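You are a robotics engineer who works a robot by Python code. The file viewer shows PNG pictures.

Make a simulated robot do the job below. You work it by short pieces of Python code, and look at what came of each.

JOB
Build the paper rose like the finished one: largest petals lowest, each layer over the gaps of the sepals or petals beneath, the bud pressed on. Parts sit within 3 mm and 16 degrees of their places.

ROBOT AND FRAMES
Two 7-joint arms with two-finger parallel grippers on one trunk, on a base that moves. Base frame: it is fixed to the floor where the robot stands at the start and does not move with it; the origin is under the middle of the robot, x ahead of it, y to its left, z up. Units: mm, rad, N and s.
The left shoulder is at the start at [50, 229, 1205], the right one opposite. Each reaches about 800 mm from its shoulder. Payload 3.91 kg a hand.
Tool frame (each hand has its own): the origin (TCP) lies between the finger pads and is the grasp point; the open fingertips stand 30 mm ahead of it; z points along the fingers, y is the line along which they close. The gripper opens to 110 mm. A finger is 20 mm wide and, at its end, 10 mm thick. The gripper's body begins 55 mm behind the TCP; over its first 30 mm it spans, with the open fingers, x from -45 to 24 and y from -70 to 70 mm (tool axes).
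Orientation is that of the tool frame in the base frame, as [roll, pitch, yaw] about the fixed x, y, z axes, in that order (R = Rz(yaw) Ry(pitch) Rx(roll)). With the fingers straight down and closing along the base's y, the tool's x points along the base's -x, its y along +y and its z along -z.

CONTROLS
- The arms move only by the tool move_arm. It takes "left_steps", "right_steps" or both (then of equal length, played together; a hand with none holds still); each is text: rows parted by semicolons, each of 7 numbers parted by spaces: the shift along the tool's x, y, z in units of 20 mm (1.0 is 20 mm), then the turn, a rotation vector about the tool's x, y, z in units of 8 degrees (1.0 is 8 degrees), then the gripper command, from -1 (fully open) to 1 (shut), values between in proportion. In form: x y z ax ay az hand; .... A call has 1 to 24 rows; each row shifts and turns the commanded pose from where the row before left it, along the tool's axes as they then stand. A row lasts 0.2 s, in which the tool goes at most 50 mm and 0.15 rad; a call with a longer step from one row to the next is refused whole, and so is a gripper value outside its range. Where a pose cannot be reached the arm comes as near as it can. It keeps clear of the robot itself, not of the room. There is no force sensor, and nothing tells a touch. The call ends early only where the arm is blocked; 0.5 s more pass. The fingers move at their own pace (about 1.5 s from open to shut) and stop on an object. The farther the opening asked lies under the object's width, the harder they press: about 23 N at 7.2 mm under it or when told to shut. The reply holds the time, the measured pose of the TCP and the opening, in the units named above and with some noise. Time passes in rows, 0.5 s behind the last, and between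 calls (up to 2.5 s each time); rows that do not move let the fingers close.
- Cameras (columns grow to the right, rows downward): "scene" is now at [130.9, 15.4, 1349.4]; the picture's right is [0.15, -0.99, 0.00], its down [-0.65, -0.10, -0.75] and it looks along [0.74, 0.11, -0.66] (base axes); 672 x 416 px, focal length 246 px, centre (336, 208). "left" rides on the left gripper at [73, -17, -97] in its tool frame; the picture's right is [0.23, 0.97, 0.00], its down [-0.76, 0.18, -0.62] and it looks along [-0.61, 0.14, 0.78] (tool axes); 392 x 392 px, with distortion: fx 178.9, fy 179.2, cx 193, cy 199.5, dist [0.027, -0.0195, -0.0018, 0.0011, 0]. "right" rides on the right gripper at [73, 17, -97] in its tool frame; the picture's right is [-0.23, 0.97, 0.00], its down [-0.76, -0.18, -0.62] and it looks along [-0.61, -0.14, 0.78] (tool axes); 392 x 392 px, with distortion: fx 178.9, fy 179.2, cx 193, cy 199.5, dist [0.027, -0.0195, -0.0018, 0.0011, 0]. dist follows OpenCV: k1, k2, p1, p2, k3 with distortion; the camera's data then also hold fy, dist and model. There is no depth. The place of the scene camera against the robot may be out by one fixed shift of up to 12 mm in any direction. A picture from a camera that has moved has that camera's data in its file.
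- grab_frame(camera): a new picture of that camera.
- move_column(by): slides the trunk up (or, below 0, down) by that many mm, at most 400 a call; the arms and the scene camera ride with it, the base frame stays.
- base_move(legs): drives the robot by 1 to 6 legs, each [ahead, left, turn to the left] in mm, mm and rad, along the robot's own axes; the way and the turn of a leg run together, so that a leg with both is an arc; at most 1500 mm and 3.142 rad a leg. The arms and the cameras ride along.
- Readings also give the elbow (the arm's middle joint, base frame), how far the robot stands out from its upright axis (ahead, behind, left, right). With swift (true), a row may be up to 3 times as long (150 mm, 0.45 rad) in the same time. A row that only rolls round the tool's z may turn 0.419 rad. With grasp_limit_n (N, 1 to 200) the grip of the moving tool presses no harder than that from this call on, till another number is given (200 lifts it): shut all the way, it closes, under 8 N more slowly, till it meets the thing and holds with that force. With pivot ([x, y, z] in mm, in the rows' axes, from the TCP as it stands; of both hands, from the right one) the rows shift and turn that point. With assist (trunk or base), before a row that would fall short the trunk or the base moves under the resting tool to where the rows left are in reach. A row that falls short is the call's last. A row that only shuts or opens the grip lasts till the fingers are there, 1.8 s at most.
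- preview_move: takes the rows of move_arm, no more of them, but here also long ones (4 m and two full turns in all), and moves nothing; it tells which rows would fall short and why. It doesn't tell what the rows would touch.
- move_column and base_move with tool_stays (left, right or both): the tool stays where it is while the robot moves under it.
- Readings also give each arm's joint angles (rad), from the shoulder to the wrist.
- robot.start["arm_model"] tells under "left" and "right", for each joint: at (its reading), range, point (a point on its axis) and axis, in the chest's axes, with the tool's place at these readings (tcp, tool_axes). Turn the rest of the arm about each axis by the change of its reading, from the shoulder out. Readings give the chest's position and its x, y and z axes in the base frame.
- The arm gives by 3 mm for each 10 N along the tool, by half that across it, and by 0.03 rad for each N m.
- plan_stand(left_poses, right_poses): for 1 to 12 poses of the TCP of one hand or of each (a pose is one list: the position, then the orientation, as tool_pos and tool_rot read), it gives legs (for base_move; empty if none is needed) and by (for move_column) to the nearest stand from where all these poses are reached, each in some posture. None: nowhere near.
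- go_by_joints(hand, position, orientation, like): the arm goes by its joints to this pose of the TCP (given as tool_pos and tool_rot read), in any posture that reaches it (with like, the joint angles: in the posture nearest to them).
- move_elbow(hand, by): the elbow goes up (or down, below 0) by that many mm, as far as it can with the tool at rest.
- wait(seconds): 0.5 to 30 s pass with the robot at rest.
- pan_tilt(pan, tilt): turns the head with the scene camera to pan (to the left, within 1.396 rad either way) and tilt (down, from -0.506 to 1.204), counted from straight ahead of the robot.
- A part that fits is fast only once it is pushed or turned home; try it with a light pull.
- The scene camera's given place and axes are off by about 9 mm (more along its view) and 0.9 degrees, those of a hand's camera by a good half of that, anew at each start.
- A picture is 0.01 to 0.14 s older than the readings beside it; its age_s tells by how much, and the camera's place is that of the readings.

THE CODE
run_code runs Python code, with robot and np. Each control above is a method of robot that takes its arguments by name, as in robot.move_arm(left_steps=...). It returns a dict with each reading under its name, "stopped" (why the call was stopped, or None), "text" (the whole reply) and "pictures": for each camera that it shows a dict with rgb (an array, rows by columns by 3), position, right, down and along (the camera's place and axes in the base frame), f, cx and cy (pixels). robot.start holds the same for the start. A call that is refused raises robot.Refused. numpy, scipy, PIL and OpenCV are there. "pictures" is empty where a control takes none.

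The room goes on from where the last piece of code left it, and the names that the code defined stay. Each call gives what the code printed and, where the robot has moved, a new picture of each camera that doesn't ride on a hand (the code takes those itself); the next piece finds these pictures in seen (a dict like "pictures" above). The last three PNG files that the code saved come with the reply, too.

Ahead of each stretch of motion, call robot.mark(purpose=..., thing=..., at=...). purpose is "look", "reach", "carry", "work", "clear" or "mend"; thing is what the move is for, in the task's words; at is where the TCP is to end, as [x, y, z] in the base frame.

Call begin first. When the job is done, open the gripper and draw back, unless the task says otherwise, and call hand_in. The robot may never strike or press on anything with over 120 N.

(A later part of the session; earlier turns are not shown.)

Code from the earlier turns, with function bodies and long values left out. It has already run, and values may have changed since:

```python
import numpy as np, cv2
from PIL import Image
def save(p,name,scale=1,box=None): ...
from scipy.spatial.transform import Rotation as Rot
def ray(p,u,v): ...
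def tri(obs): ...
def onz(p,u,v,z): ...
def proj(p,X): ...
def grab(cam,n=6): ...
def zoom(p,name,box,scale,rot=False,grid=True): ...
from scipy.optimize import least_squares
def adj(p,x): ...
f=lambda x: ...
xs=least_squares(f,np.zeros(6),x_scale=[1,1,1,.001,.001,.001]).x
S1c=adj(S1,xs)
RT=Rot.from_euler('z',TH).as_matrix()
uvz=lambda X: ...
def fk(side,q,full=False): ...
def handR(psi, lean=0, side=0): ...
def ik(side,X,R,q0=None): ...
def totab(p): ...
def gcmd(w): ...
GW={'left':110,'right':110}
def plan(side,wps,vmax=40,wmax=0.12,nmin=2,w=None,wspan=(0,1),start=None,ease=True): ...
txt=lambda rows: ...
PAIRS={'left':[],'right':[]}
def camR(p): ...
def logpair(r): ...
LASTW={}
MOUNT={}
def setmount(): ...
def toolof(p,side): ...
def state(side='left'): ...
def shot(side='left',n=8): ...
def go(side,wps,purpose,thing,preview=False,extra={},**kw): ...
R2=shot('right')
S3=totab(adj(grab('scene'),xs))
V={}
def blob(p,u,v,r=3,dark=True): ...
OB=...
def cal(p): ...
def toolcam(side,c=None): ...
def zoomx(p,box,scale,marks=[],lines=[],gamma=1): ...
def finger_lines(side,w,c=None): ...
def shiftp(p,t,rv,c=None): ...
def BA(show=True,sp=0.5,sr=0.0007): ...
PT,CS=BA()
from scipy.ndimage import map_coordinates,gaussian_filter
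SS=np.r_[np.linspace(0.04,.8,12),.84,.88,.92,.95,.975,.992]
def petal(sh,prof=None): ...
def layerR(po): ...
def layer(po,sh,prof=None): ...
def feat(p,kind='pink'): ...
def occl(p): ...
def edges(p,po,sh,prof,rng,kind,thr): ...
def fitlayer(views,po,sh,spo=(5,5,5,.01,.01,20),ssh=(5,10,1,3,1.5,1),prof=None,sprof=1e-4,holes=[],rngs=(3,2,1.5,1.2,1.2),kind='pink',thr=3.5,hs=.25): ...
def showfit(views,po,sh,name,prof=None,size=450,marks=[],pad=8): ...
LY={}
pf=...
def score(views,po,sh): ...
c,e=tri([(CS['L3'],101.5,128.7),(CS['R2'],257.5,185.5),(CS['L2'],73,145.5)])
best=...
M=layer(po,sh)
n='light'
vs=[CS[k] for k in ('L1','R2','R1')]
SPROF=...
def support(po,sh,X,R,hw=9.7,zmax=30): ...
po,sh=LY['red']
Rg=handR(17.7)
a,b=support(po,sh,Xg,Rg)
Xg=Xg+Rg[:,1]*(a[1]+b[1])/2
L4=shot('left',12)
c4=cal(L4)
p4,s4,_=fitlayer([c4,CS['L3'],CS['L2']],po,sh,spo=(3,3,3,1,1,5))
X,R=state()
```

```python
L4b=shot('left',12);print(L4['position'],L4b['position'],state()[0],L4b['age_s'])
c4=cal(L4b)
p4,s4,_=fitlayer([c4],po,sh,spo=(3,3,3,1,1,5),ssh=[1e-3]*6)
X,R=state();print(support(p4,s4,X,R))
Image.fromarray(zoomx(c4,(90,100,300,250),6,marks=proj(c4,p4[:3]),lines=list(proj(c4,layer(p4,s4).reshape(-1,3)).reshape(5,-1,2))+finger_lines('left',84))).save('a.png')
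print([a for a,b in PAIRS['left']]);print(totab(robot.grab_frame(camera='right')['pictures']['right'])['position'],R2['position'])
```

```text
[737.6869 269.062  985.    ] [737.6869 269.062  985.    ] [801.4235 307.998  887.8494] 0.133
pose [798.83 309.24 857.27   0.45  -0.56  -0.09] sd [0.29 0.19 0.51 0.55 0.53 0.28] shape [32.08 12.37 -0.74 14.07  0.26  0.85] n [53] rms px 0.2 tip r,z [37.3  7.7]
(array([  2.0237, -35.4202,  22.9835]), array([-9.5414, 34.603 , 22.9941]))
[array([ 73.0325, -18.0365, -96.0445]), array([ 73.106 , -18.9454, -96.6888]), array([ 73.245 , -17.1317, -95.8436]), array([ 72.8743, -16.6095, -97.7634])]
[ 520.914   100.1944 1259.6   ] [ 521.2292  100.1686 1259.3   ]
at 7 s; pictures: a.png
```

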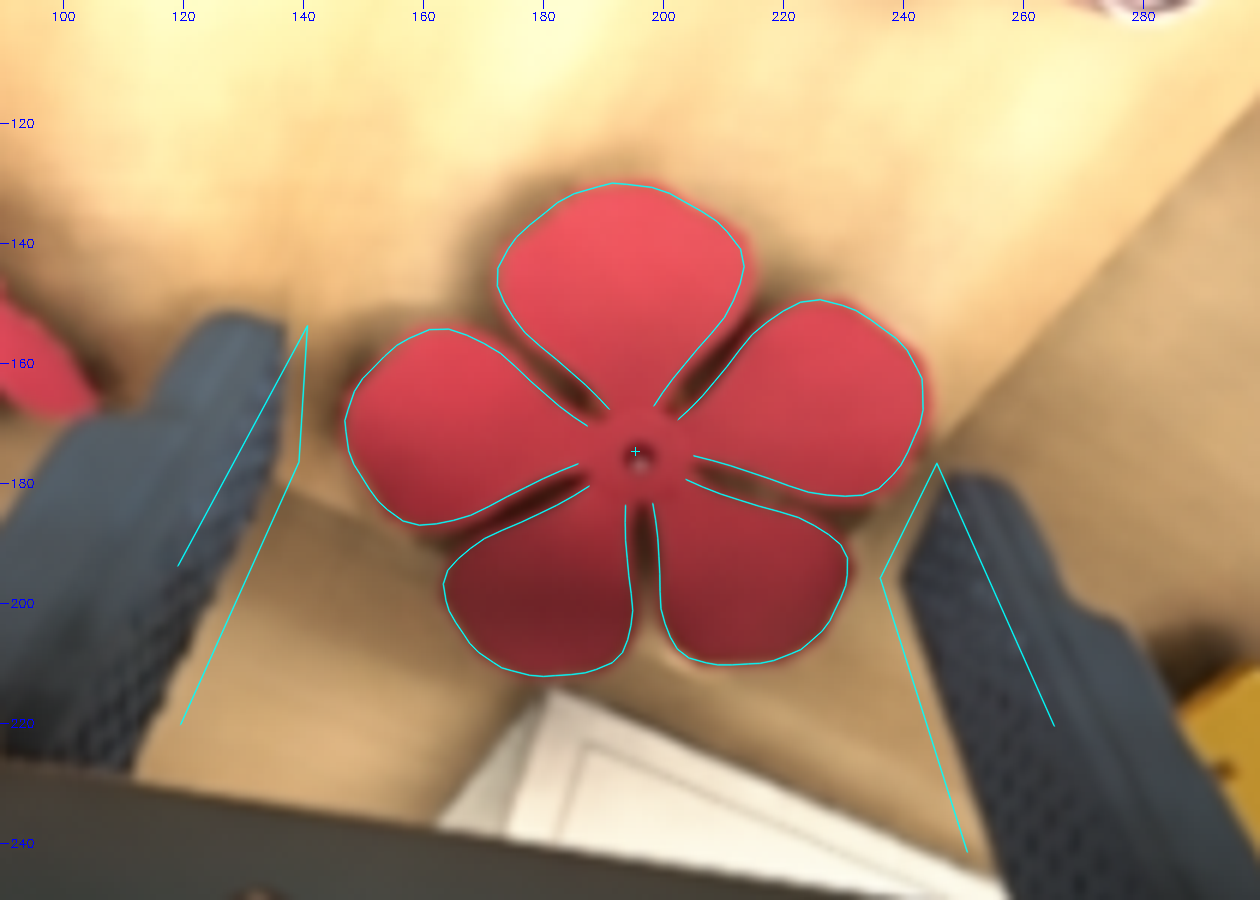

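```python
def rows_do(side,rows,purpose,thing,at=None,**extra):
    X,R=state(side)
    robot.mark(purpose=purpose,thing=thing,at=[float(v) for v in (RT@np.array(X if at is None else at,float)).round(1)])
    r=robot.move_arm(**{side+'_steps':txt(rows)},**extra);logpair(r);GW[side]=(1-rows[-1][6])*55
    X,R=state(side);print('stopped',r['stopped'],'at',X.round(2),'w',LASTW[side],'t',r['clock']);return r
r=rows_do('left',[[1.7/20,-.3/20,0,0,0,0,gcmd(84)],[0,0,0,0,0,0,gcmd(63)],[0,0,0,0,0,0,gcmd(63)]],'reach','largest petal layer',grasp_limit_n=8)
L5=shot('left',12);c5=cal(L5)
p5,s5,pf5=fitlayer([c5],p4,sh,spo=(3,3,3,3,3,5),ssh=[.01,.01,.3,.3,.3,.01],sprof=.03,rngs=(4,3,3,2.5,2.5))
X,R=state();print(support(p5,s5,X,R),(p5[:3]-X)@R,pf5)
Image.fromarray(zoomx(c5,(90,100,300,250),6,marks=proj(c5,p5[:3]),lines=list(proj(c5,layer(p5,s5,pf5).reshape(-1,3)).reshape(5,-1,2))+finger_lines('left',LASTW['left']))).save('a.png')
```

```text
stopped None at [802.24 306.02 887.52] w 69.1 t 8.9
pose [799.82 308.56 857.37  -0.34   0.04  -0.55] sd [0.25 0.18 0.48 0.34 0.37 0.16] shape [32.08 12.37 -0.91 14.35  0.27  0.85] n [136] rms px 0.19 tip r,z [37.3  7.7]
(array([  1.6907, -34.1042,  22.2714]), array([-9.6567, 35.9299, 22.9314])) [ 1.4694  3.2014 30.1399] [0.1653 0.3812 0.6131 0.9344 1.0155 0.8391 0.5132 0.3422 0.    ]
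at 9 s; pictures: scene, a.png
```

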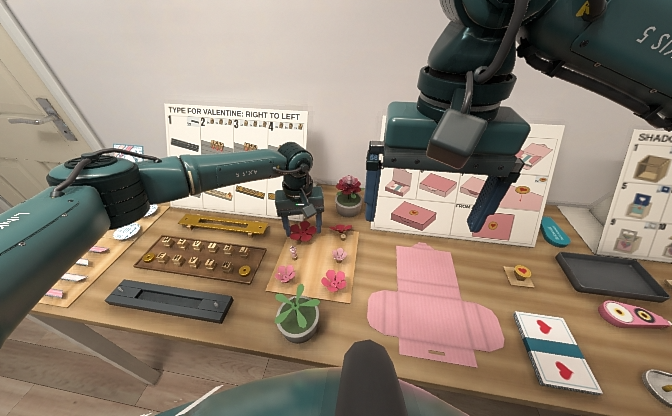

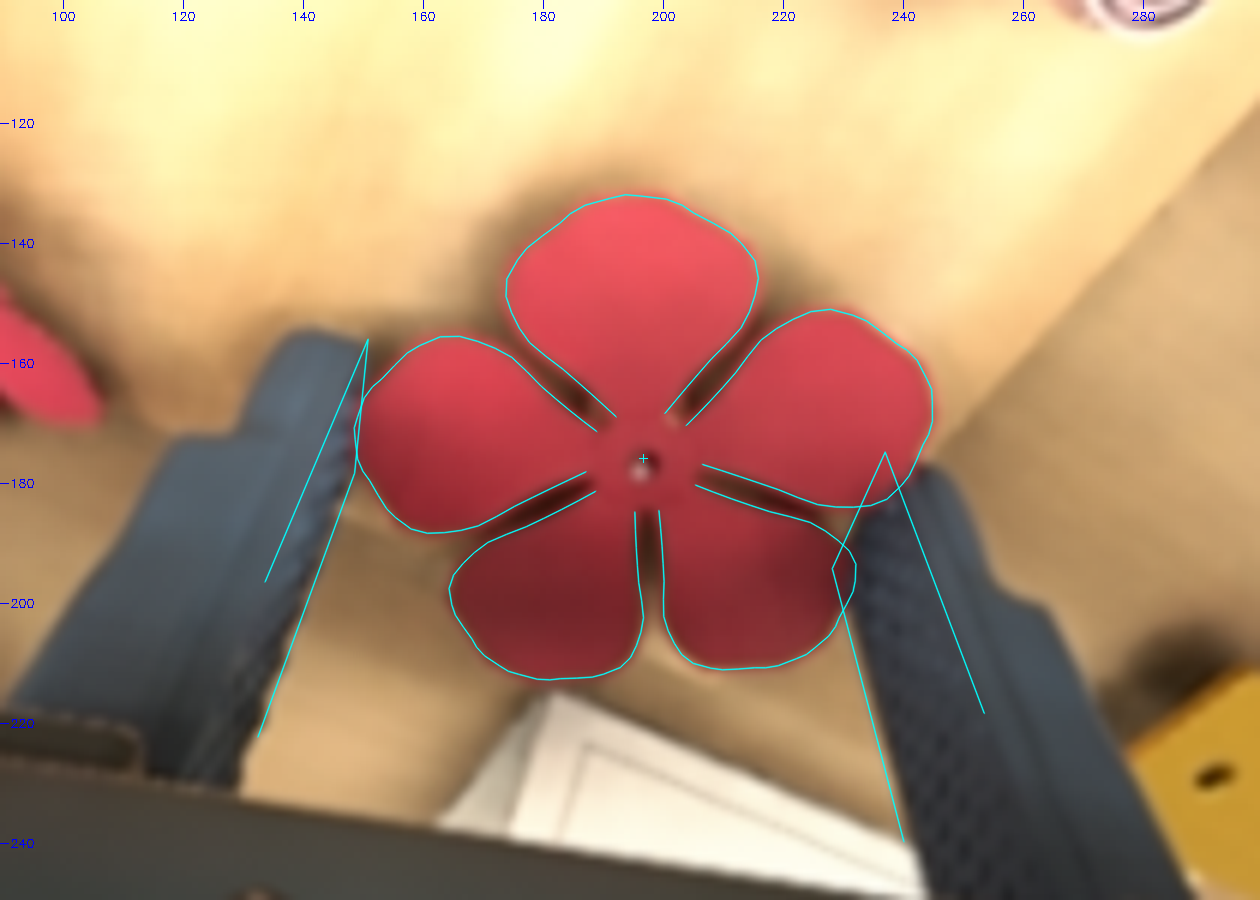

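```python
PROF=pf5.copy();LY['red']=(p5,s5)
STEM=np.array([572.4,258.2,943.])
def lookpose(A,el,D,off=5.5):
    a,e=np.radians([A,el]);cam=STEM+[0,0,-5]+D*np.array([np.cos(a)*np.cos(e),np.sin(a)*np.cos(e),np.sin(e)])
    p=np.radians(el-off);z=-np.array([np.cos(a)*np.cos(p),np.sin(a)*np.cos(p),np.sin(p)]);x=np.array([0,0,1.])-z*z[2];x/=np.linalg.norm(x)
    R=np.stack([x,np.cross(z,x),z],1);return cam-R@MOUNT['right'][0],R
XR,RR=lookpose(-108,25,195);print(XR,RR)
C=np.array([249,145,1205.])
q=ik('right',XR-C,RR);print(q,np.array(fk('right',q[0],True)[2])+C)
def longrows(side,poses):
    X,R=state(side);rows=[]
    for Xn,Rn in poses:
        rows.append(np.r_[R.T@(np.array(Xn)-X)/20,Rot.from_matrix(R.T@Rn).as_rotvec()/np.radians(8),gcmd(GW[side])]);X,R=np.array(Xn,float),Rn
    return txt(rows)
print(robot.preview_move(right_steps=longrows('right',[(XR,RR)]))['text'])
for psi in(17.5,-0.5,-18.5,-54.5):
    R=handR(psi,31);X=STEM+[0,0,20]-R[:,2]*23
    print(psi,ik('left',X-C,R),robot.preview_move(left_steps=longrows('left',[([780,300,990],handR(17.7)),(X,R),(X-[0,0,25],R)]))['text'])
```

```text
[522.2975 159.3373 919.0574] [[ 0.1032  0.9511  0.2913]
 [ 0.3175 -0.309   0.8965]
 [ 0.9426  0.     -0.3338]]
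(array([-0.27,  0.4 , -0.54,  2.29, -2.19,  0.83, -0.78]), np.float64(0.0), array([ -12., -340., -283.])) [[ 299.      -19.6    1205.    ]
 [ 299.      -84.     1205.    ]
 [ 276.132  -120.1979 1122.4987]
 [ 238.3358 -195.2801  921.422 ]
 [ 316.2209 -136.0459  928.1568]
 [ 467.8737  -11.1006  982.7021]
 [ 483.8451   38.2064  964.2973]]
every row is in reach
17.5 (array([ 1.34,  0.49, -1.66,  2.46, -2.26,  1.96, -0.94]), np.float64(6.2), array([325., 357., -65.])) every row is in reach
-0.5 (array([ 1.5 ,  0.57, -1.78,  2.46, -2.24,  1.69, -1.22]), np.float64(25.7), array([321., 379., -24.])) left hand would fall short: row 2, 3 (row 2: joint 4 at its end (1 is at the shoulder); short by 19.0 mm and 0.052 rad; the last pose is in reach with the trunk moved by 50.0 mm; with assist the robot looks for a place from which the rows are in reach)
-18.5 (array([ 1.94,  0.59, -2.19,  2.46, -2.17,  1.11, -1.43]), np.float64(36.1), array([303., 388.,  86.])) left hand would fall short: row 2, 3 (row 2: joint 4 at its end (1 is at the shoulder); short by 27.0 mm and 0.105 rad; the last pose is in reach with the trunk moved by 50.0 mm; with assist the robot looks for a place from which the rows are in reach)
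-54.5 (array([ 1.88,  0.99, -2.18,  2.46, -2.03,  0.76, -2.49]), np.float64(16.7), array([229., 479.,  46.])) left hand would fall short: row 2 (row 2: joint 4 at its end (1 is at the shoulder); short by 9.0 mm and 0.052 rad; another posture of the arm reaches the last pose; with assist the robot looks for a place from which the rows are in reach)
at 9 s; pictures: scene
```

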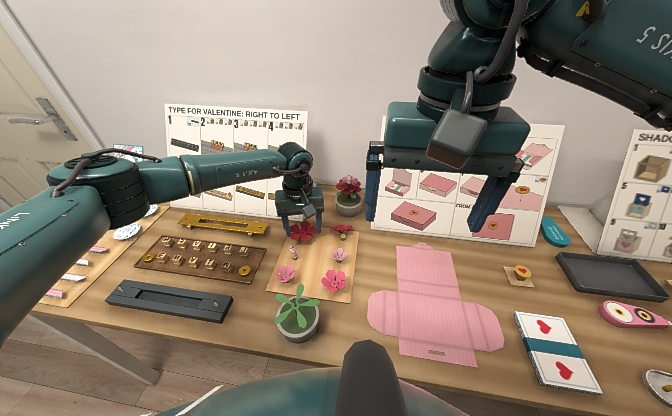

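```python
def simpath(side,rows):
    X,R=state(side);out=[]
    for r in rows:
        X=X+R@r[:3]*20;R=R@Rot.from_rotvec(r[3:6]*np.radians(8)).as_matrix();out.append((X,R))
    return out
wps=[(XR,RR)]
rows,_=plan('right',wps,vmax=45,wmax=.14)
HP=np.array([[x,y,z] for x,y,z in [(10,65,30),(-10,65,30),(10,-65,30),(-10,-65,30),(-45,70,-55),(-45,-70,-55),(24,70,-55),(24,-70,-55)]])
for X,R in simpath('right',rows):
    Q=HP@R.T+X;print(X.round(),Q[:,2].min().round(),np.linalg.norm(Q[:,:2]-STEM[:2],axis=1).min().round())
r=go('right',wps,'look','stem of the rose',vmax=45,wmax=.14);print(r['right_elbow'])
R3=shot('right',12);save(R3,'a.png',2.5)
c=proj(cal(R3),[STEM,STEM-[0,0,27]]);print(c);u,v=c.mean(0).round().astype(int)
Image.fromarray(zoomx(R3,(u-60,v-45,u+60,v+55),9,marks=c)).save('b.png')
```

```text
[ 592.   85. 1156.] 1124.0 104.0
[ 588.   89. 1142.] 1105.0 101.0
[ 583.   94. 1126.] 1085.0 95.0
[ 579.   99. 1110.] 1066.0 90.0
[ 574.  104. 1094.] 1048.0 86.0
[ 569.  109. 1079.] 1030.0 83.0
[ 565.  114. 1063.] 1013.0 82.0
[ 560.  119. 1047.] 998.0 81.0
[ 555.  124. 1031.] 983.0 81.0
[ 551.  129. 1015.] 969.0 82.0
[ 546.  134. 1000.] 956.0 83.0
[541. 139. 984.] 943.0 84.0
[537. 144. 968.] 932.0 86.0
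[532. 149. 952.] 921.0 88.0
[527. 154. 936.] 910.0 90.0
[524. 158. 924.] 899.0 91.0
[522. 159. 919.] 895.0 91.0
17 rows; at [522.07 160.06 916.56] err [-0.23  0.72 -2.5 ] rot err [-0.24  0.04  0.01] w 110.2 q [0.234, 0.791, -1.122, 2.283, -2.564, 0.396, -0.045] t 12.9
[282.1, -370.4, 984.8]
[[197.4896  67.9923]
 [202.513   99.1195]]
at 13 s; pictures: scene, a.png, b.png
```

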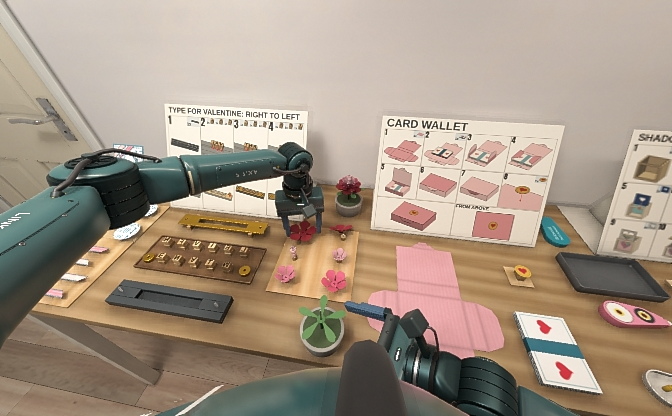

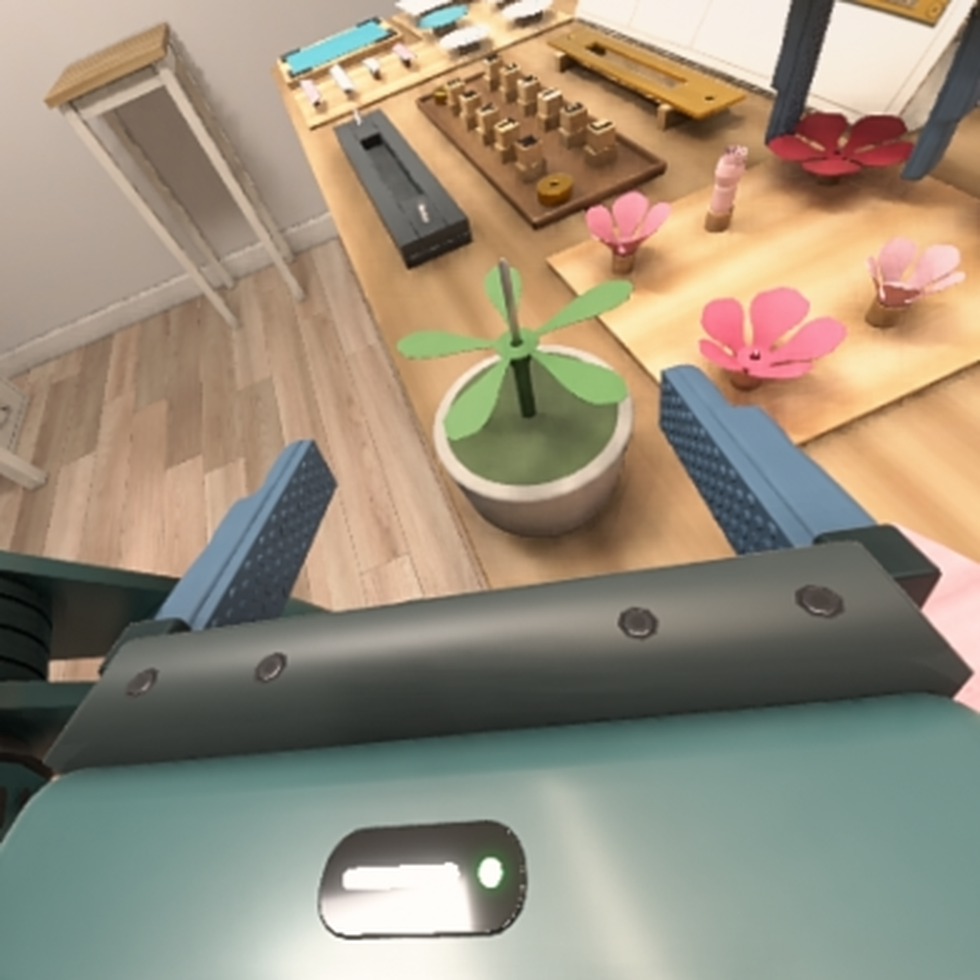

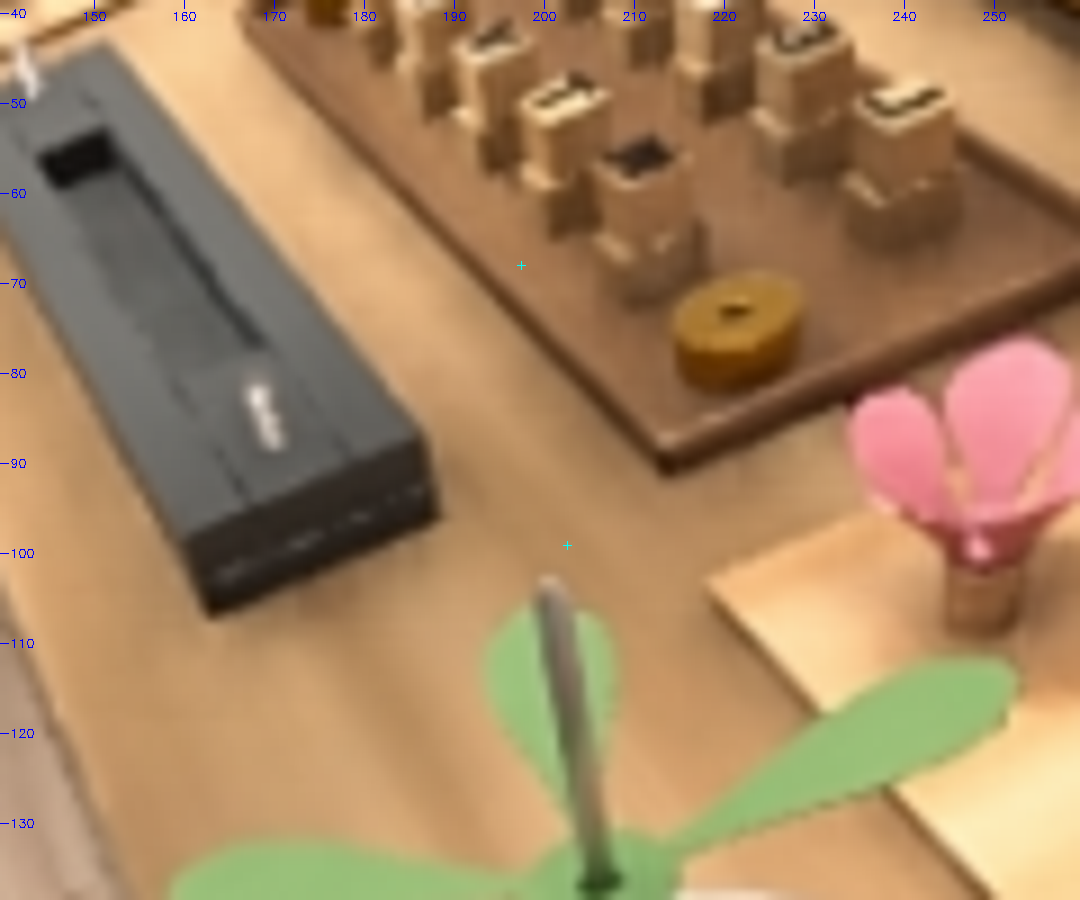

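```python
S4=totab(adj(grab('scene'),xs));R3=shot('right',12)
Image.fromarray(np.hstack([zoomx(S3,(260,255,400,375),5),zoomx(S4,(260,255,400,375),5)])).save('a.png')
c=cal(R3);X=onz(c,206,137,916);print(X,onz(c,200.5,103.5,943),onz(S4,320.5,316,916),onz(S3,297,309,916))
print(proj(c,[PT[k] for k in('matNL','pinkR','pinkL','light','red','nut')]))
po,sh=LY['sepal']
ps,_,_=fitlayer([c],np.r_[X,0,0,-.5],sh,ssh=[1e-3]*6,spo=(5,5,3,1,1,20),prof=SPROF,kind='green',rngs=(6,5,4,3,2,2))
Image.fromarray(zoomx(c,(140,50,392,220),5,marks=list(proj(c,[PT[k] for k in('matNL','pinkR','pinkL','light','red','nut')]+[ps[:3],ps[:3]+[0,0,27]])),lines=list(proj(c,layer(ps,sh,SPROF).reshape(-1,3)).reshape(5,-1,2)))).save('b.png')
```

```text
[553.3 207.2 916. ] [554.4 209.9 943. ] [559.5 211.1 916. ] [565.8 254.8 916. ]
[[219.7011 101.8415]
 [304.7498 142.0043]
 [251.243   95.6209]
 [362.6787 114.2441]
 [337.7158  59.4527]
 [222.7994  71.6489]]
pose [554.46 210.01 914.     0.28  -0.12   3.03] sd [0.13 0.35 0.31 0.2  0.21 0.15] shape [37.81  1.2  -0.05  6.59  0.67 -0.35] n [130] rms px 0.27 tip r,z [43.8  0.4]
at 13 s; pictures: a.png, b.png
```

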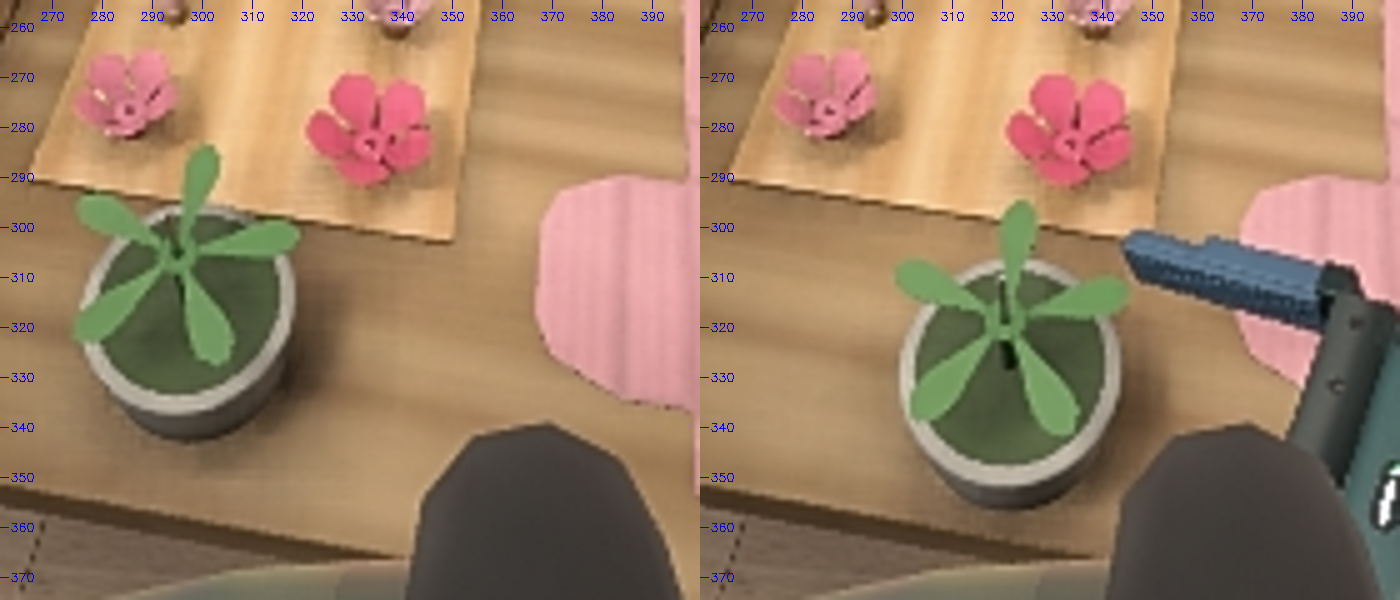

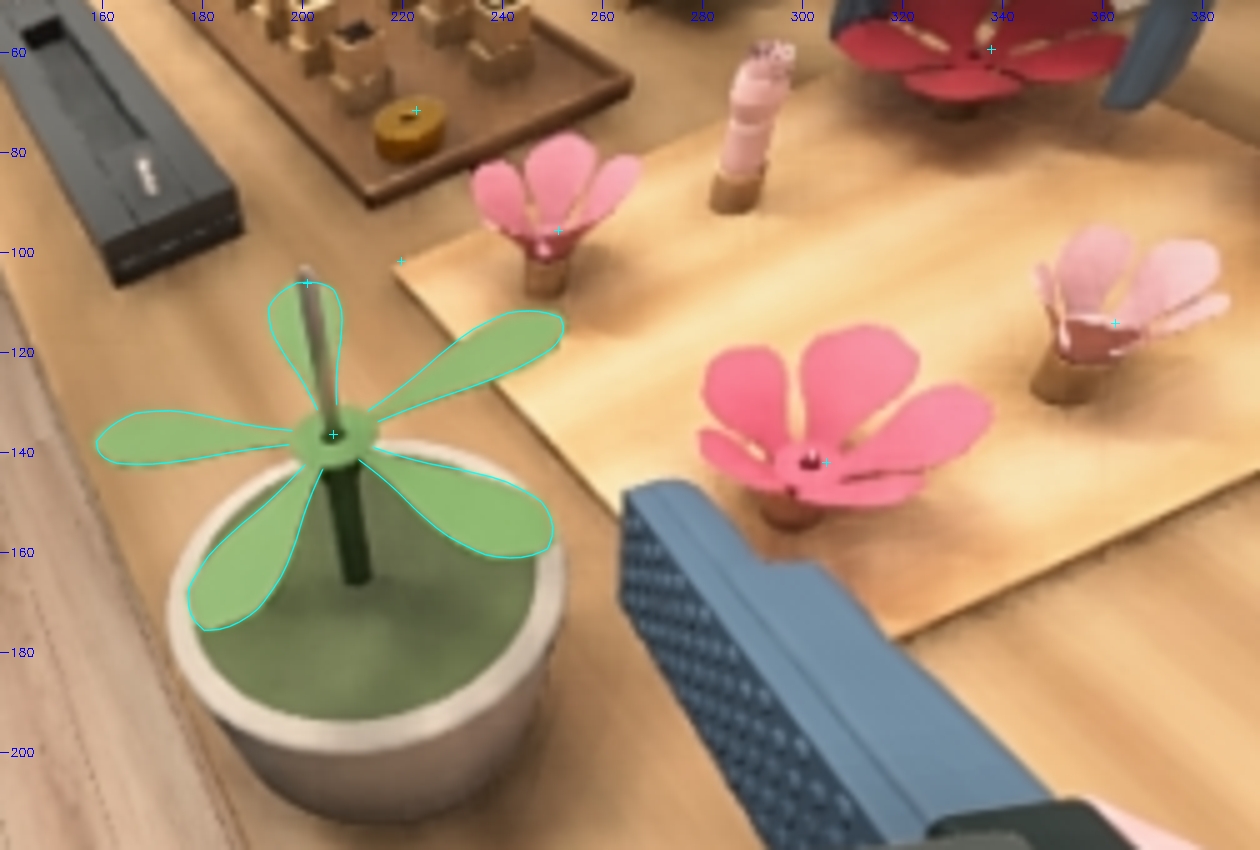

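```python
V['R3']=R3
STEM=np.array([556.,209.5,944.5]);SEP=3.0
X,R=state('right')
r=go('right',[(X+[-13,-40,2],R)],'look','stem of the rose',vmax=25)
R4=shot('right',12)
Xl,Rl=state('left');HUB=np.array([1.3,2.9,30.1])
psi=17.7+(SEP+36-72-(-0.5));print(psi);Rp=handR(psi)
Xh=STEM+[0,0,18]-Rp@HUB
wps=[(Xl+[0,0,28],Rl),(Xl+[-60,-20,85],handR(10)),(Xh+[58,8,8],Rp)]
go('left',wps,'carry','largest petal layer',preview=True)
r=go('left',wps,'carry','largest petal layer',vmax=38)
L6=shot('left',12);R5=shot('right',12)
Image.fromarray(np.hstack([zoomx(L6,(90,20,290,230),3.4),zoomx(R5,(130,0,330,210),3.4)])).save('a.png')
```

```text
2 rows; at [510.11 120.3  920.35] err [1.04 0.24 1.79] rot err [0.16 0.06 0.03] w 110.2 q [0.213, 0.97, -1.126, 2.347, -2.501, 0.278, -0.079] t 13.7
-14.8
9 every row is in reach
9 rows; at [614.27 213.93 999.92] err [-0.24 -0.44 -0.68] rot err [ 0.24 -0.02 -0.11] w 69.1 q [1.539, 0.524, -1.583, 2.033, -1.607, 1.566, -1.892] t 16.0
at 16 s; pictures: scene, a.png
```

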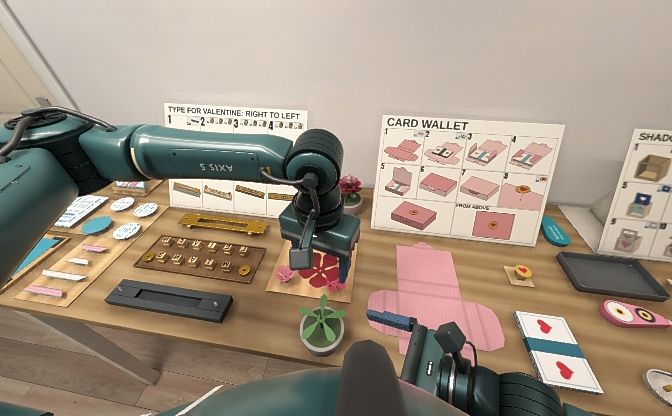

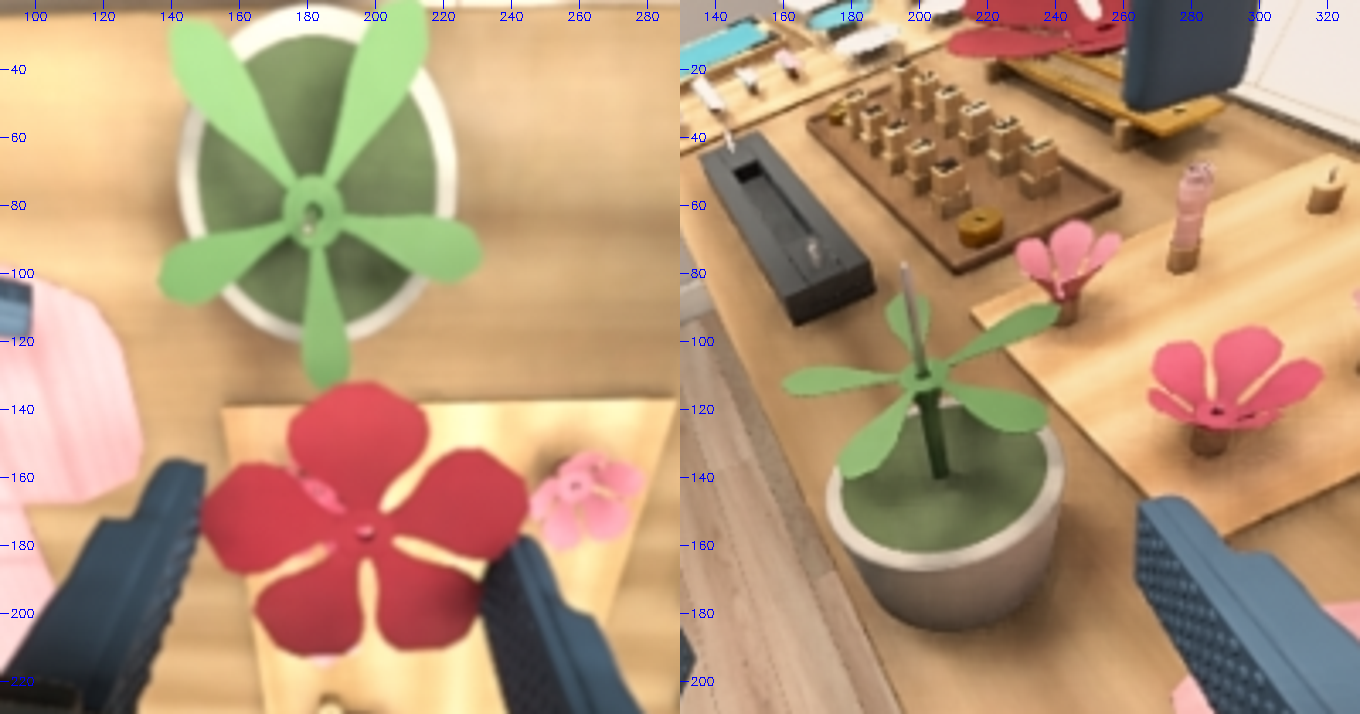

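```python
cl,cr=cal(L6),cal(R5);po,sh=LY['sepal']
pl,_,_=fitlayer([cl],np.r_[556,209.5,916,0,0,3],sh,ssh=[1e-3]*6,spo=(5,5,3,.5,.5,20),prof=SPROF,kind='green',rngs=(5,4,3,2,2))
pr,_,_=fitlayer([cr],np.r_[556,209.5,916,0,0,3],sh,ssh=[1e-3]*6,spo=(5,5,3,.5,.5,20),prof=SPROF,kind='green',rngs=(5,4,3,2,2))
pb,sb,SP2=fitlayer([cl,cr],np.r_[556,209.5,916,0,0,3],sh,ssh=[1,2,.5,.5,.5,.3],sprof=.05,spo=(5,5,3,.5,.5,20),prof=SPROF,kind='green',rngs=(5,4,3,2,2))
Image.fromarray(np.hstack([zoomx(c,b,7,marks=list(proj(c,[pb[:3],pb[:3]+[0,0,29]])),lines=list(proj(c,layer(pb,sb,SP2).reshape(-1,3)).reshape(5,-1,2))) for c,b in((cl,(135,15,235,140)),(cr,(155,55,245,180)))])).save('a.png')
Image.fromarray(np.hstack([zoomx(c,b,18) for c,b in((cl,(165,62,200,107)),(cr,(182,72,217,117)))])).save('b.png')
```

```text
pose [555.18 206.63 916.7   -0.01   0.15   2.85] sd [0.05 0.05 0.34 0.41 0.44 0.08] shape [37.81  1.2  -0.05  6.59  0.67 -0.35] n [137] rms px 0.17 tip r,z [43.8  0.4]
pose [554.79 210.11 915.99   0.16   0.02   3.05] sd [0.21 0.61 0.4  0.18 0.21 0.18] shape [37.81  1.2  -0.05  6.59  0.67 -0.35] n [134] rms px 0.25 tip r,z [43.8  0.4]
pose [554.87 206.74 918.54  -0.07   0.08   2.87] sd [0.05 0.05 0.44 0.21 0.19 0.08] shape [37.42  1.26  0.27  6.56  0.25 -0.33] n [124, 91] rms px 0.37 tip r,z [43.4  0.5]
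at 16 s; pictures: a.png, b.png
```

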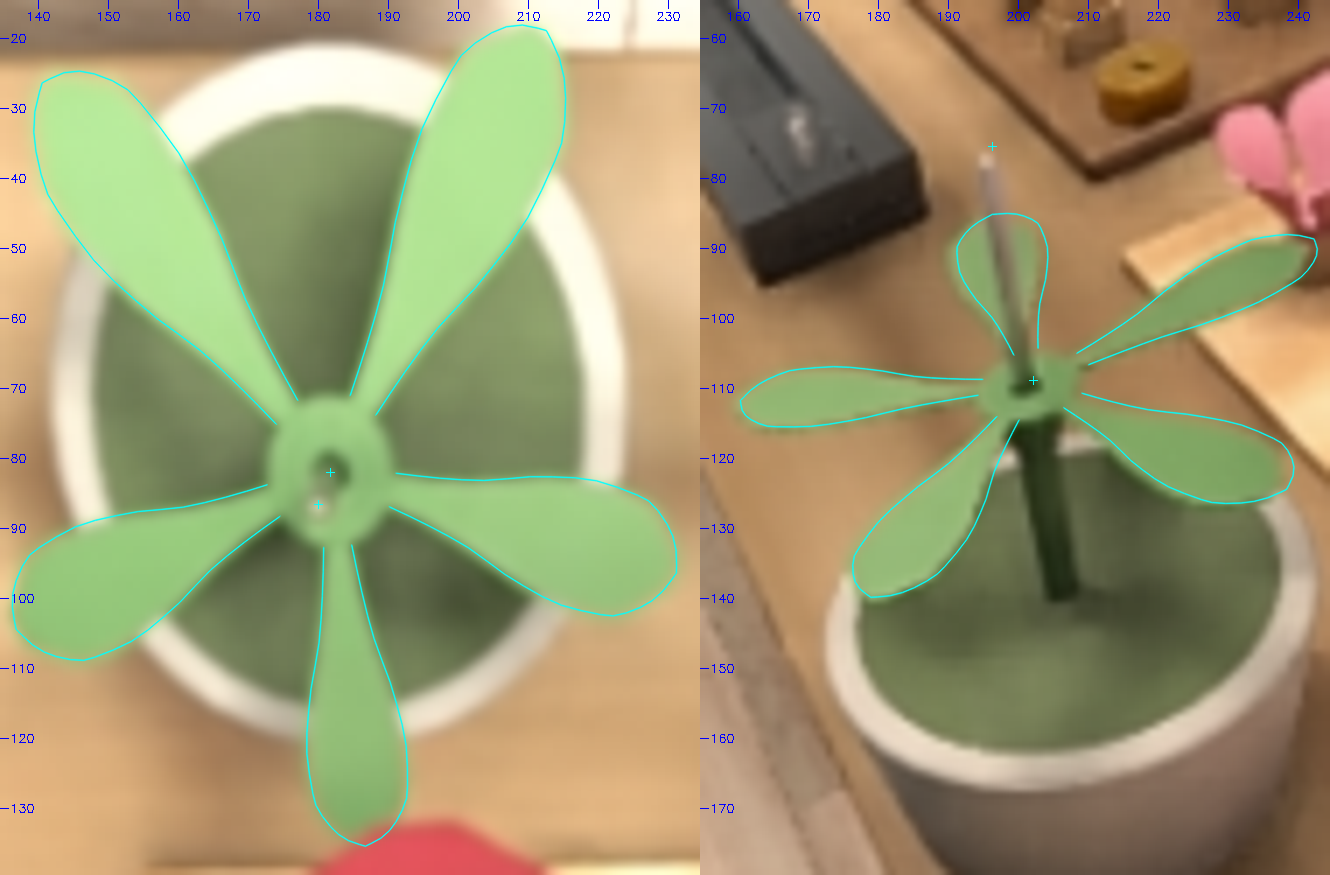

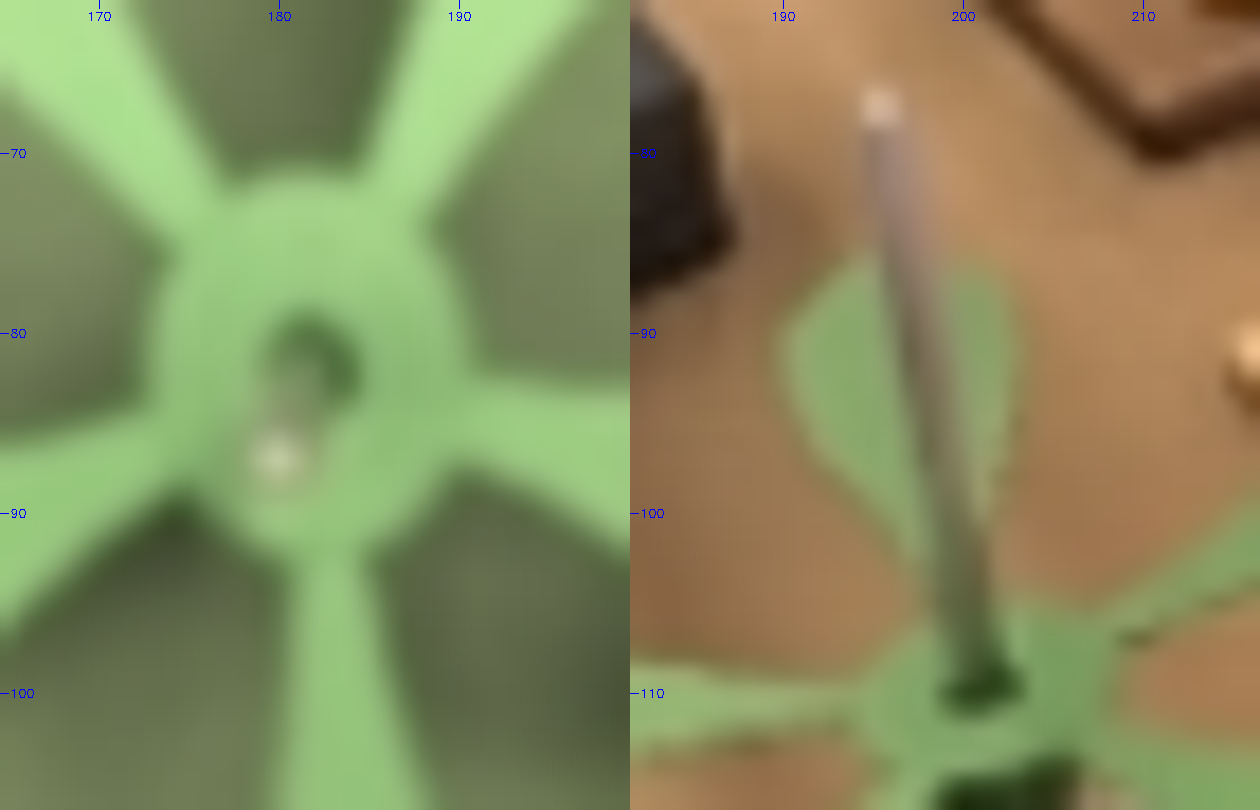

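```python
PL=np.array([555.2,206.6,916.5]);SEP=2.9
shS=LY['sepal'][1]
OFF={'left':PL-pl[:3],'right':PL-pr[:3]}
cR5=shiftp(cal(R5),OFF['right'],[0,0,0])
print([(h,proj(cR5,PL+[0,0,h])[0].round(2)) for h in(0,27,28,29,30)])
def inhand(p,po,sh,**kw):
    c=cal(p);X,R=toolof(p,'left')
    q,_,_=fitlayer([c],po,sh,ssh=[1e-3]*6,**{**dict(spo=(2,2,1,3,3,5),rngs=(4,3,2.5,2)),**kw})
    return (q[:3]-X)@R,R.T@layerR(q)
def poseof(X,R,h):
    Rl=R@h[1];n=Rl[:,2];rv=np.cross([0,0,1],n);rv=rv/max(np.linalg.norm(rv),1e-9)*np.arccos(np.clip(n[2],-1,1))
    Z=Rot.from_rotvec(-rv).as_matrix()@Rl
    return np.r_[X+R@h[0],np.degrees(rv[:2]),np.degrees(np.arctan2(Z[1,0],Z[0,0]))]
X5,R5_=toolof(L5,'left');H=((p5[:3]-X5)@R5_,R5_.T@layerR(p5));shH=s5
H=inhand(L6,poseof(*state(),H),shH);print(H[0])
def handfor(H,hub,spin):
    R=Rot.from_euler('z',spin,degrees=True).as_matrix()@H[1].T;return np.array(hub)-R@H[0],R
Xh,Rh=handfor(H,PL+[0,0,38],SEP-36);print(Xh,Rh)
r=go('left',[(Xh+[15,2,5],Rh),(Xh,Rh)],'carry','largest petal layer',vmax=25)
L7=shot('left',12);R6=shot('right',12)
Image.fromarray(np.hstack([zoomx(L7,(120,80,280,230),4.2),zoomx(R6,(120,10,280,160),4.2)])).save('a.png')
```

```text
[(0, array([201.1, 109.7])), (27, array([195.76,  79.82])), (28, array([195.53,  78.54])), (29, array([195.3 ,  77.24])), (30, array([195.07,  75.93]))]
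pose [614.17 217.63 969.03  -0.22  -0.43 -33.38] sd [0.22 0.07 0.33 0.39 0.41 0.19] shape [32.08 12.37 -0.91 14.35  0.27  0.85] n [99] rms px 0.22 tip r,z [37.3  7.7]
[ 1.0361  3.4256 30.9033]
[555.5601 202.7803 985.3724] [[-0.9675  0.2526 -0.0072]
 [ 0.2525  0.9676  0.0079]
 [ 0.009   0.0058 -0.9999]]
4 rows; at [554.57 202.71 986.6 ] err [-0.99 -0.07  1.22] rot err [-0.26  0.05 -0.14] w 69.1 q [1.506, 0.489, -1.604, 2.208, -1.644, 1.559, -1.679] t 17.0
at 17 s; pictures: scene, a.png
```

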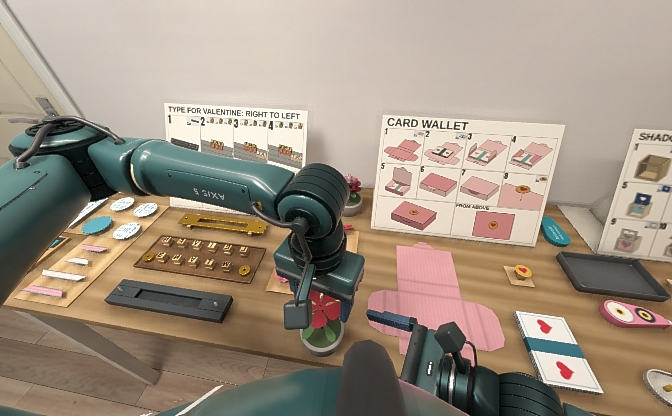

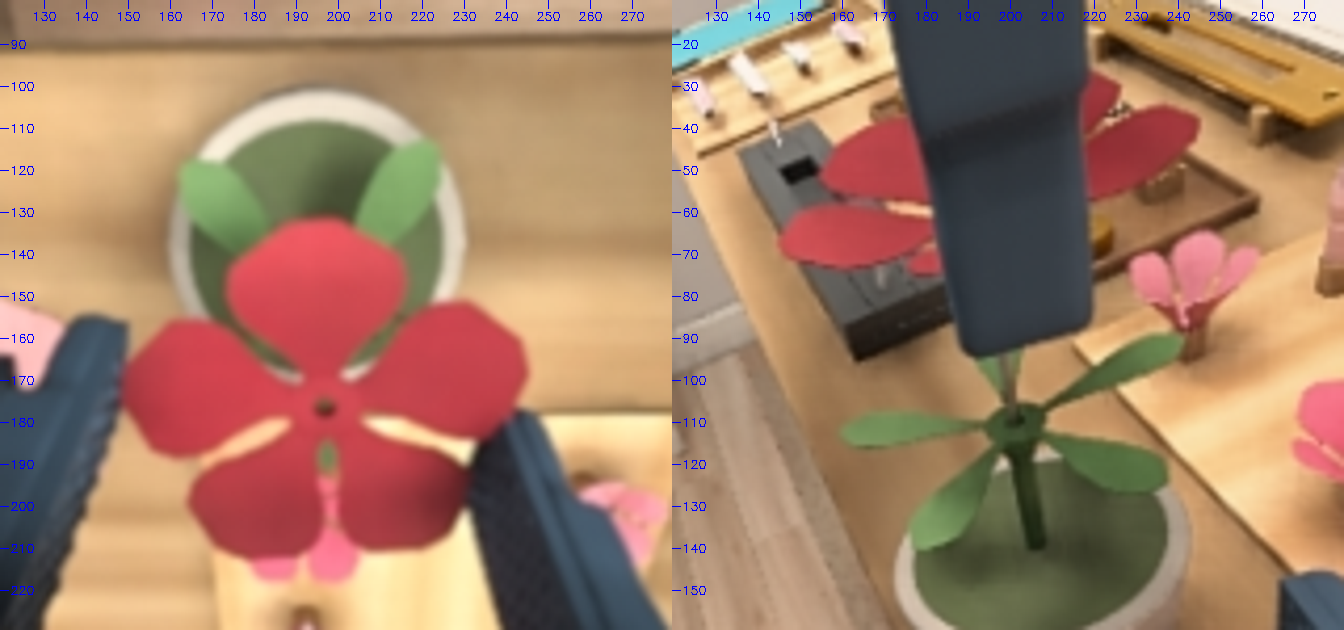

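```python
TT=np.linspace(0,2*np.pi,72,endpoint=False)
def rimpts(r,z,c=None):
    c=PL if c is None else c
    return np.c_[c[0]+r*np.cos(TT),c[1]+r*np.sin(TT),z+0*TT]
def pinkmask(p,d=5): return cv2.dilate((feat(p)>14).astype(np.uint8),np.ones((d,d),np.uint8))
def rimedges(p,P3,rng):
    a=p['rgb'].astype(float);F=gaussian_filter(a[...,2]+a[...,0]-a[...,1],.5);uv=proj(p,P3);d=np.roll(uv,-1,0)-np.roll(uv,1,0)
    N=np.c_[d[:,1],-d[:,0]]*np.sign(np.sum(uv[:,0]*d[:,1]));N/=np.linalg.norm(N,axis=1)[:,None]
    ex=pinkmask(p)|occl(p);ts=np.arange(-rng-1,rng+1.01,.25);idx=[];E=[]
    sep=np.zeros(F.shape,np.uint8)
    for q in proj(p,layer(np.r_[PL,0,0,SEP],shS,SPROF).reshape(-1,3)).reshape(5,-1,2): cv2.fillPoly(sep,[q.round().astype(np.int32)],1)
    cv2.polylines(sep,[proj(p,[PL,PL-[0,0,36]]).round().astype(np.int32)],False,1,7)
    ex=ex|cv2.dilate(sep,np.ones((5,5),np.uint8))
    for i in range(len(uv)):
        if uv[i].min()<4 or uv[i].max()>387 or ex[int(round(uv[i,1])),int(round(uv[i,0]))]: continue
        q=uv[i]+ts[:,None]*N[i];v=map_coordinates(F,q.T[::-1],order=1,mode='nearest');g=gaussian_filter(np.gradient(v,ts),1.5);j=4+np.argmax(g[4:-4])
        if g[j]<10 or g[j]<g[j-1] or g[j]<g[j+1]: continue
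        idx.append(i);E.append(uv[i]+N[i]*(ts[j]+.125*(g[j-1]-g[j+1])/(g[j-1]-2*g[j]+g[j+1]-1e-9)))
    idx=np.array(idx,int);return idx,np.array(E).reshape(-1,2),N[idx]
cL6=shiftp(cal(L6),OFF['left'],[0,0,0])
x=np.array([38.5,880,0,0])
for rng in(4,3,2,2):
    ED=[rimedges(c,rimpts(x[0],x[1],PL+[x[2],x[3],0]),rng) for c in(cL6,cR5)]
    s=least_squares(lambda x:np.concatenate([((proj(c,rimpts(x[0],x[1],PL+[x[2],x[3],0])[i])-e)*n).sum(1) for c,(i,e,n) in zip((cL6,cR5),ED)]),x,loss='soft_l1',f_scale=.3);x=s.x
print(x,s.fun.std(),[len(e[0]) for e in ED]);RIM=x.copy()
def register(p,st=None,sr=None,rngs=(4,3,2,1.5),known=[]):
    side=p['side'];c0=shiftp(cal(p),OFF[side],[0,0,0]);st=st or (1.5 if side=='left' else .5);sr=sr or (.002 if side=='left' else .001)
    sg=np.array([st]*3+[sr]*3);z=np.zeros(6);cam=lambda z:shiftp(c0,z[:3]*sg[:3],z[3:]*sg[3:])
    P3=rimpts(RIM[0],RIM[1],PL+[RIM[2],RIM[3],0]);ps=np.r_[PL,0,0,SEP];M=layer(ps,shS,SPROF).reshape(-1,3)
    for rng in rngs:
        c=cam(z);c['excl']=pinkmask(p);e1=edges(c,ps,shS,SPROF,rng,'green',3);e2=rimedges(c,P3,rng)
        def f(z):
            c=cam(z);return np.concatenate([((proj(c,Q[i])-e)*n).sum(1)/.5 for Q,(i,e,n) in((M,e1),(P3,e2)) if len(i)]+[z])
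        s=least_squares(f,z,loss='soft_l1');z=s.x
    c=cam(z);print(side,'reg',(z*sg).round(4),'n',len(e1[0]),len(e2[0]),'rms',(s.fun[:-6].std()*.5).round(2));return c
def measure(Lp,Rp,H,sh,name='a.png',thr=3,useR=True,excl=None):
    cl,cr=register(Lp),register(Rp)
    X,R=toolof(Lp,'left');h=inhand(Lp,poseof(X,R,H),sh,thr=thr)
    c0=cal(Lp);D=camR(cl)@camR(c0).T;Xr,Rr=cl['position']+D@(X-c0['position']),D@R
    po=poseof(Xr,Rr,h);print('left only',(po[:3]-PL).round(2),'inhand',h[0].round(2))
    if excl is not None: cr['excl']=excl(cr)
    q,_,_=fitlayer([cl,cr] if useR else [cl],po,sh,ssh=[.2,.3,.1,.2,.1,.01],spo=(2,2,2,2,2,5),rngs=(3,2.5,2,1.5),thr=thr)
    bot=q[:3]-layerR(q)[:,2]*4
    print('hub top - sepal hub',(q[:3]-PL).round(2),'hub bottom',(bot-PL).round(2),'tilt',q[3:5].round(1),'spin-SEP',((q[5]-SEP)%72).round(1))
    ims=[]
    for c in(cl,cr):
        u,v=proj(c,(q[:3]+PL)/2)[0].round().astype(int)
        ims.append(zoomx(c,(u-65,v-65,u+65,v+75),5.2,marks=list(proj(c,[q[:3],PL+[0,0,29.5]])),lines=list(proj(c,layer(q,sh).reshape(-1,3)).reshape(5,-1,2))+list(proj(c,layer(np.r_[PL,0,0,SEP],shS,SPROF).reshape(-1,3)).reshape(5,-1,2))))
    Image.fromarray(np.hstack(ims)).save(name)
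    return q,((q[:3]-Xr)@Rr,Rr.T@layerR(q)),cl,cr
q,H2,cl,cr=measure(L7,R6,H,shH)
```

```text
[ 34.5774 880.9954  -0.1826  -0.2749] 0.12054675792448509 [38, 40]
left reg [1.3229 0.6818 2.0981 0.     0.0004 0.0001] n 22 28 rms 0.15
right reg [ 0.0834  0.0525 -0.0872  0.      0.      0.0001] n 74 40 rms 0.35
pose [553.78 206.38 956.4    0.05   0.34 -33.04] sd [0.23 0.08 0.35 0.42 0.43 0.21] shape [32.08 12.37 -0.91 14.35  0.27  0.85] n [94] rms px 0.25 tip r,z [37.3  7.7]
left only [-0.13  0.45 41.77] inhand [ 1.44  3.31 30.21]
pose [555.82 206.99 957.08   0.38   0.2  -33.07] sd [0.11 0.08 0.2  0.21 0.21 0.19] shape [32.38 12.28 -0.92 14.32  0.27  0.85] n [72, 31] rms px 0.24 tip r,z [37.6  7.7]
hub top - sepal hub [ 0.62  0.39 40.58] hub bottom [ 0.6   0.42 36.58] tilt [0.4 0.2] spin-SEP 36.0
at 17 s; pictures: a.png
```

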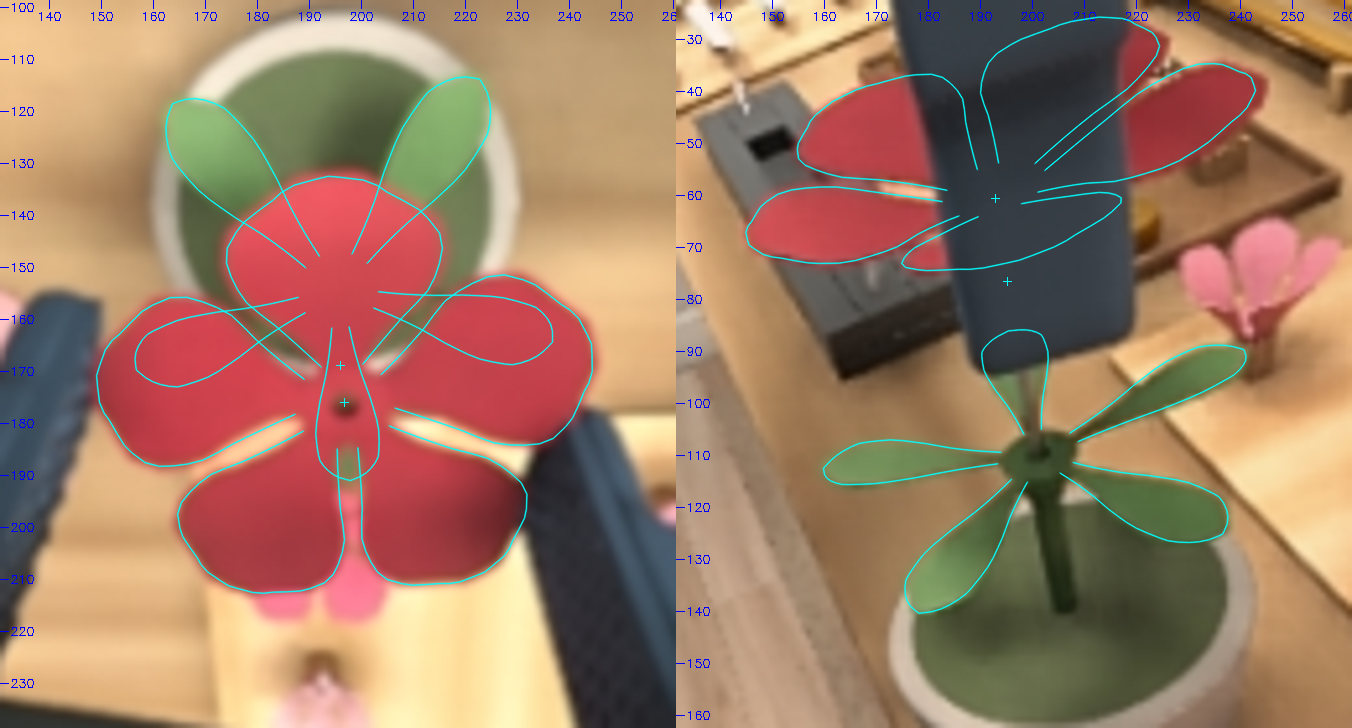

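```python
for vs in([cr],[cl,cr]):
    q2,s2,_=fitlayer(vs,q,shH,ssh=[.5,.3,.1,.4,.1,.01],spo=(2,.5 if len(vs)==1 else 2,2,2,2,5),rngs=(4,4,3,3,3))
    print((q2[:3]-PL).round(2))
e=edges(cr,q2,s2,PROF,3,'pink',3);e1=edges(cl,q2,s2,PROF,3,'pink',3)
Image.fromarray(np.hstack([zoomx(cl,(140,120,255,220),6,marks=list(e1[1]),lines=list(proj(cl,layer(q2,s2).reshape(-1,3)).reshape(5,-1,2))),zoomx(cr,(140,10,255,110),6,marks=list(e[1]),lines=list(proj(cr,layer(q2,s2).reshape(-1,3)).reshape(5,-1,2)))])).save('a.png')
```

```text
pose [556.52 206.83 956.8    0.44   0.58 -33.05] sd [0.19 0.53 0.27 0.17 0.14 0.33] shape [32.7  12.35 -0.9  14.59  0.25  0.85] n [69] rms px 0.16 tip r,z [37.9  7.8]
[ 1.32  0.23 40.3 ]
pose [556.19 207.03 956.62   0.45   0.65 -33.08] sd [0.07 0.07 0.16 0.16 0.13 0.15] shape [32.74 12.46 -0.9  14.51  0.29  0.85] n [106, 66] rms px 0.35 tip r,z [38.   7.9]
[ 0.99  0.43 40.12]
at 17 s; pictures: a.png
```

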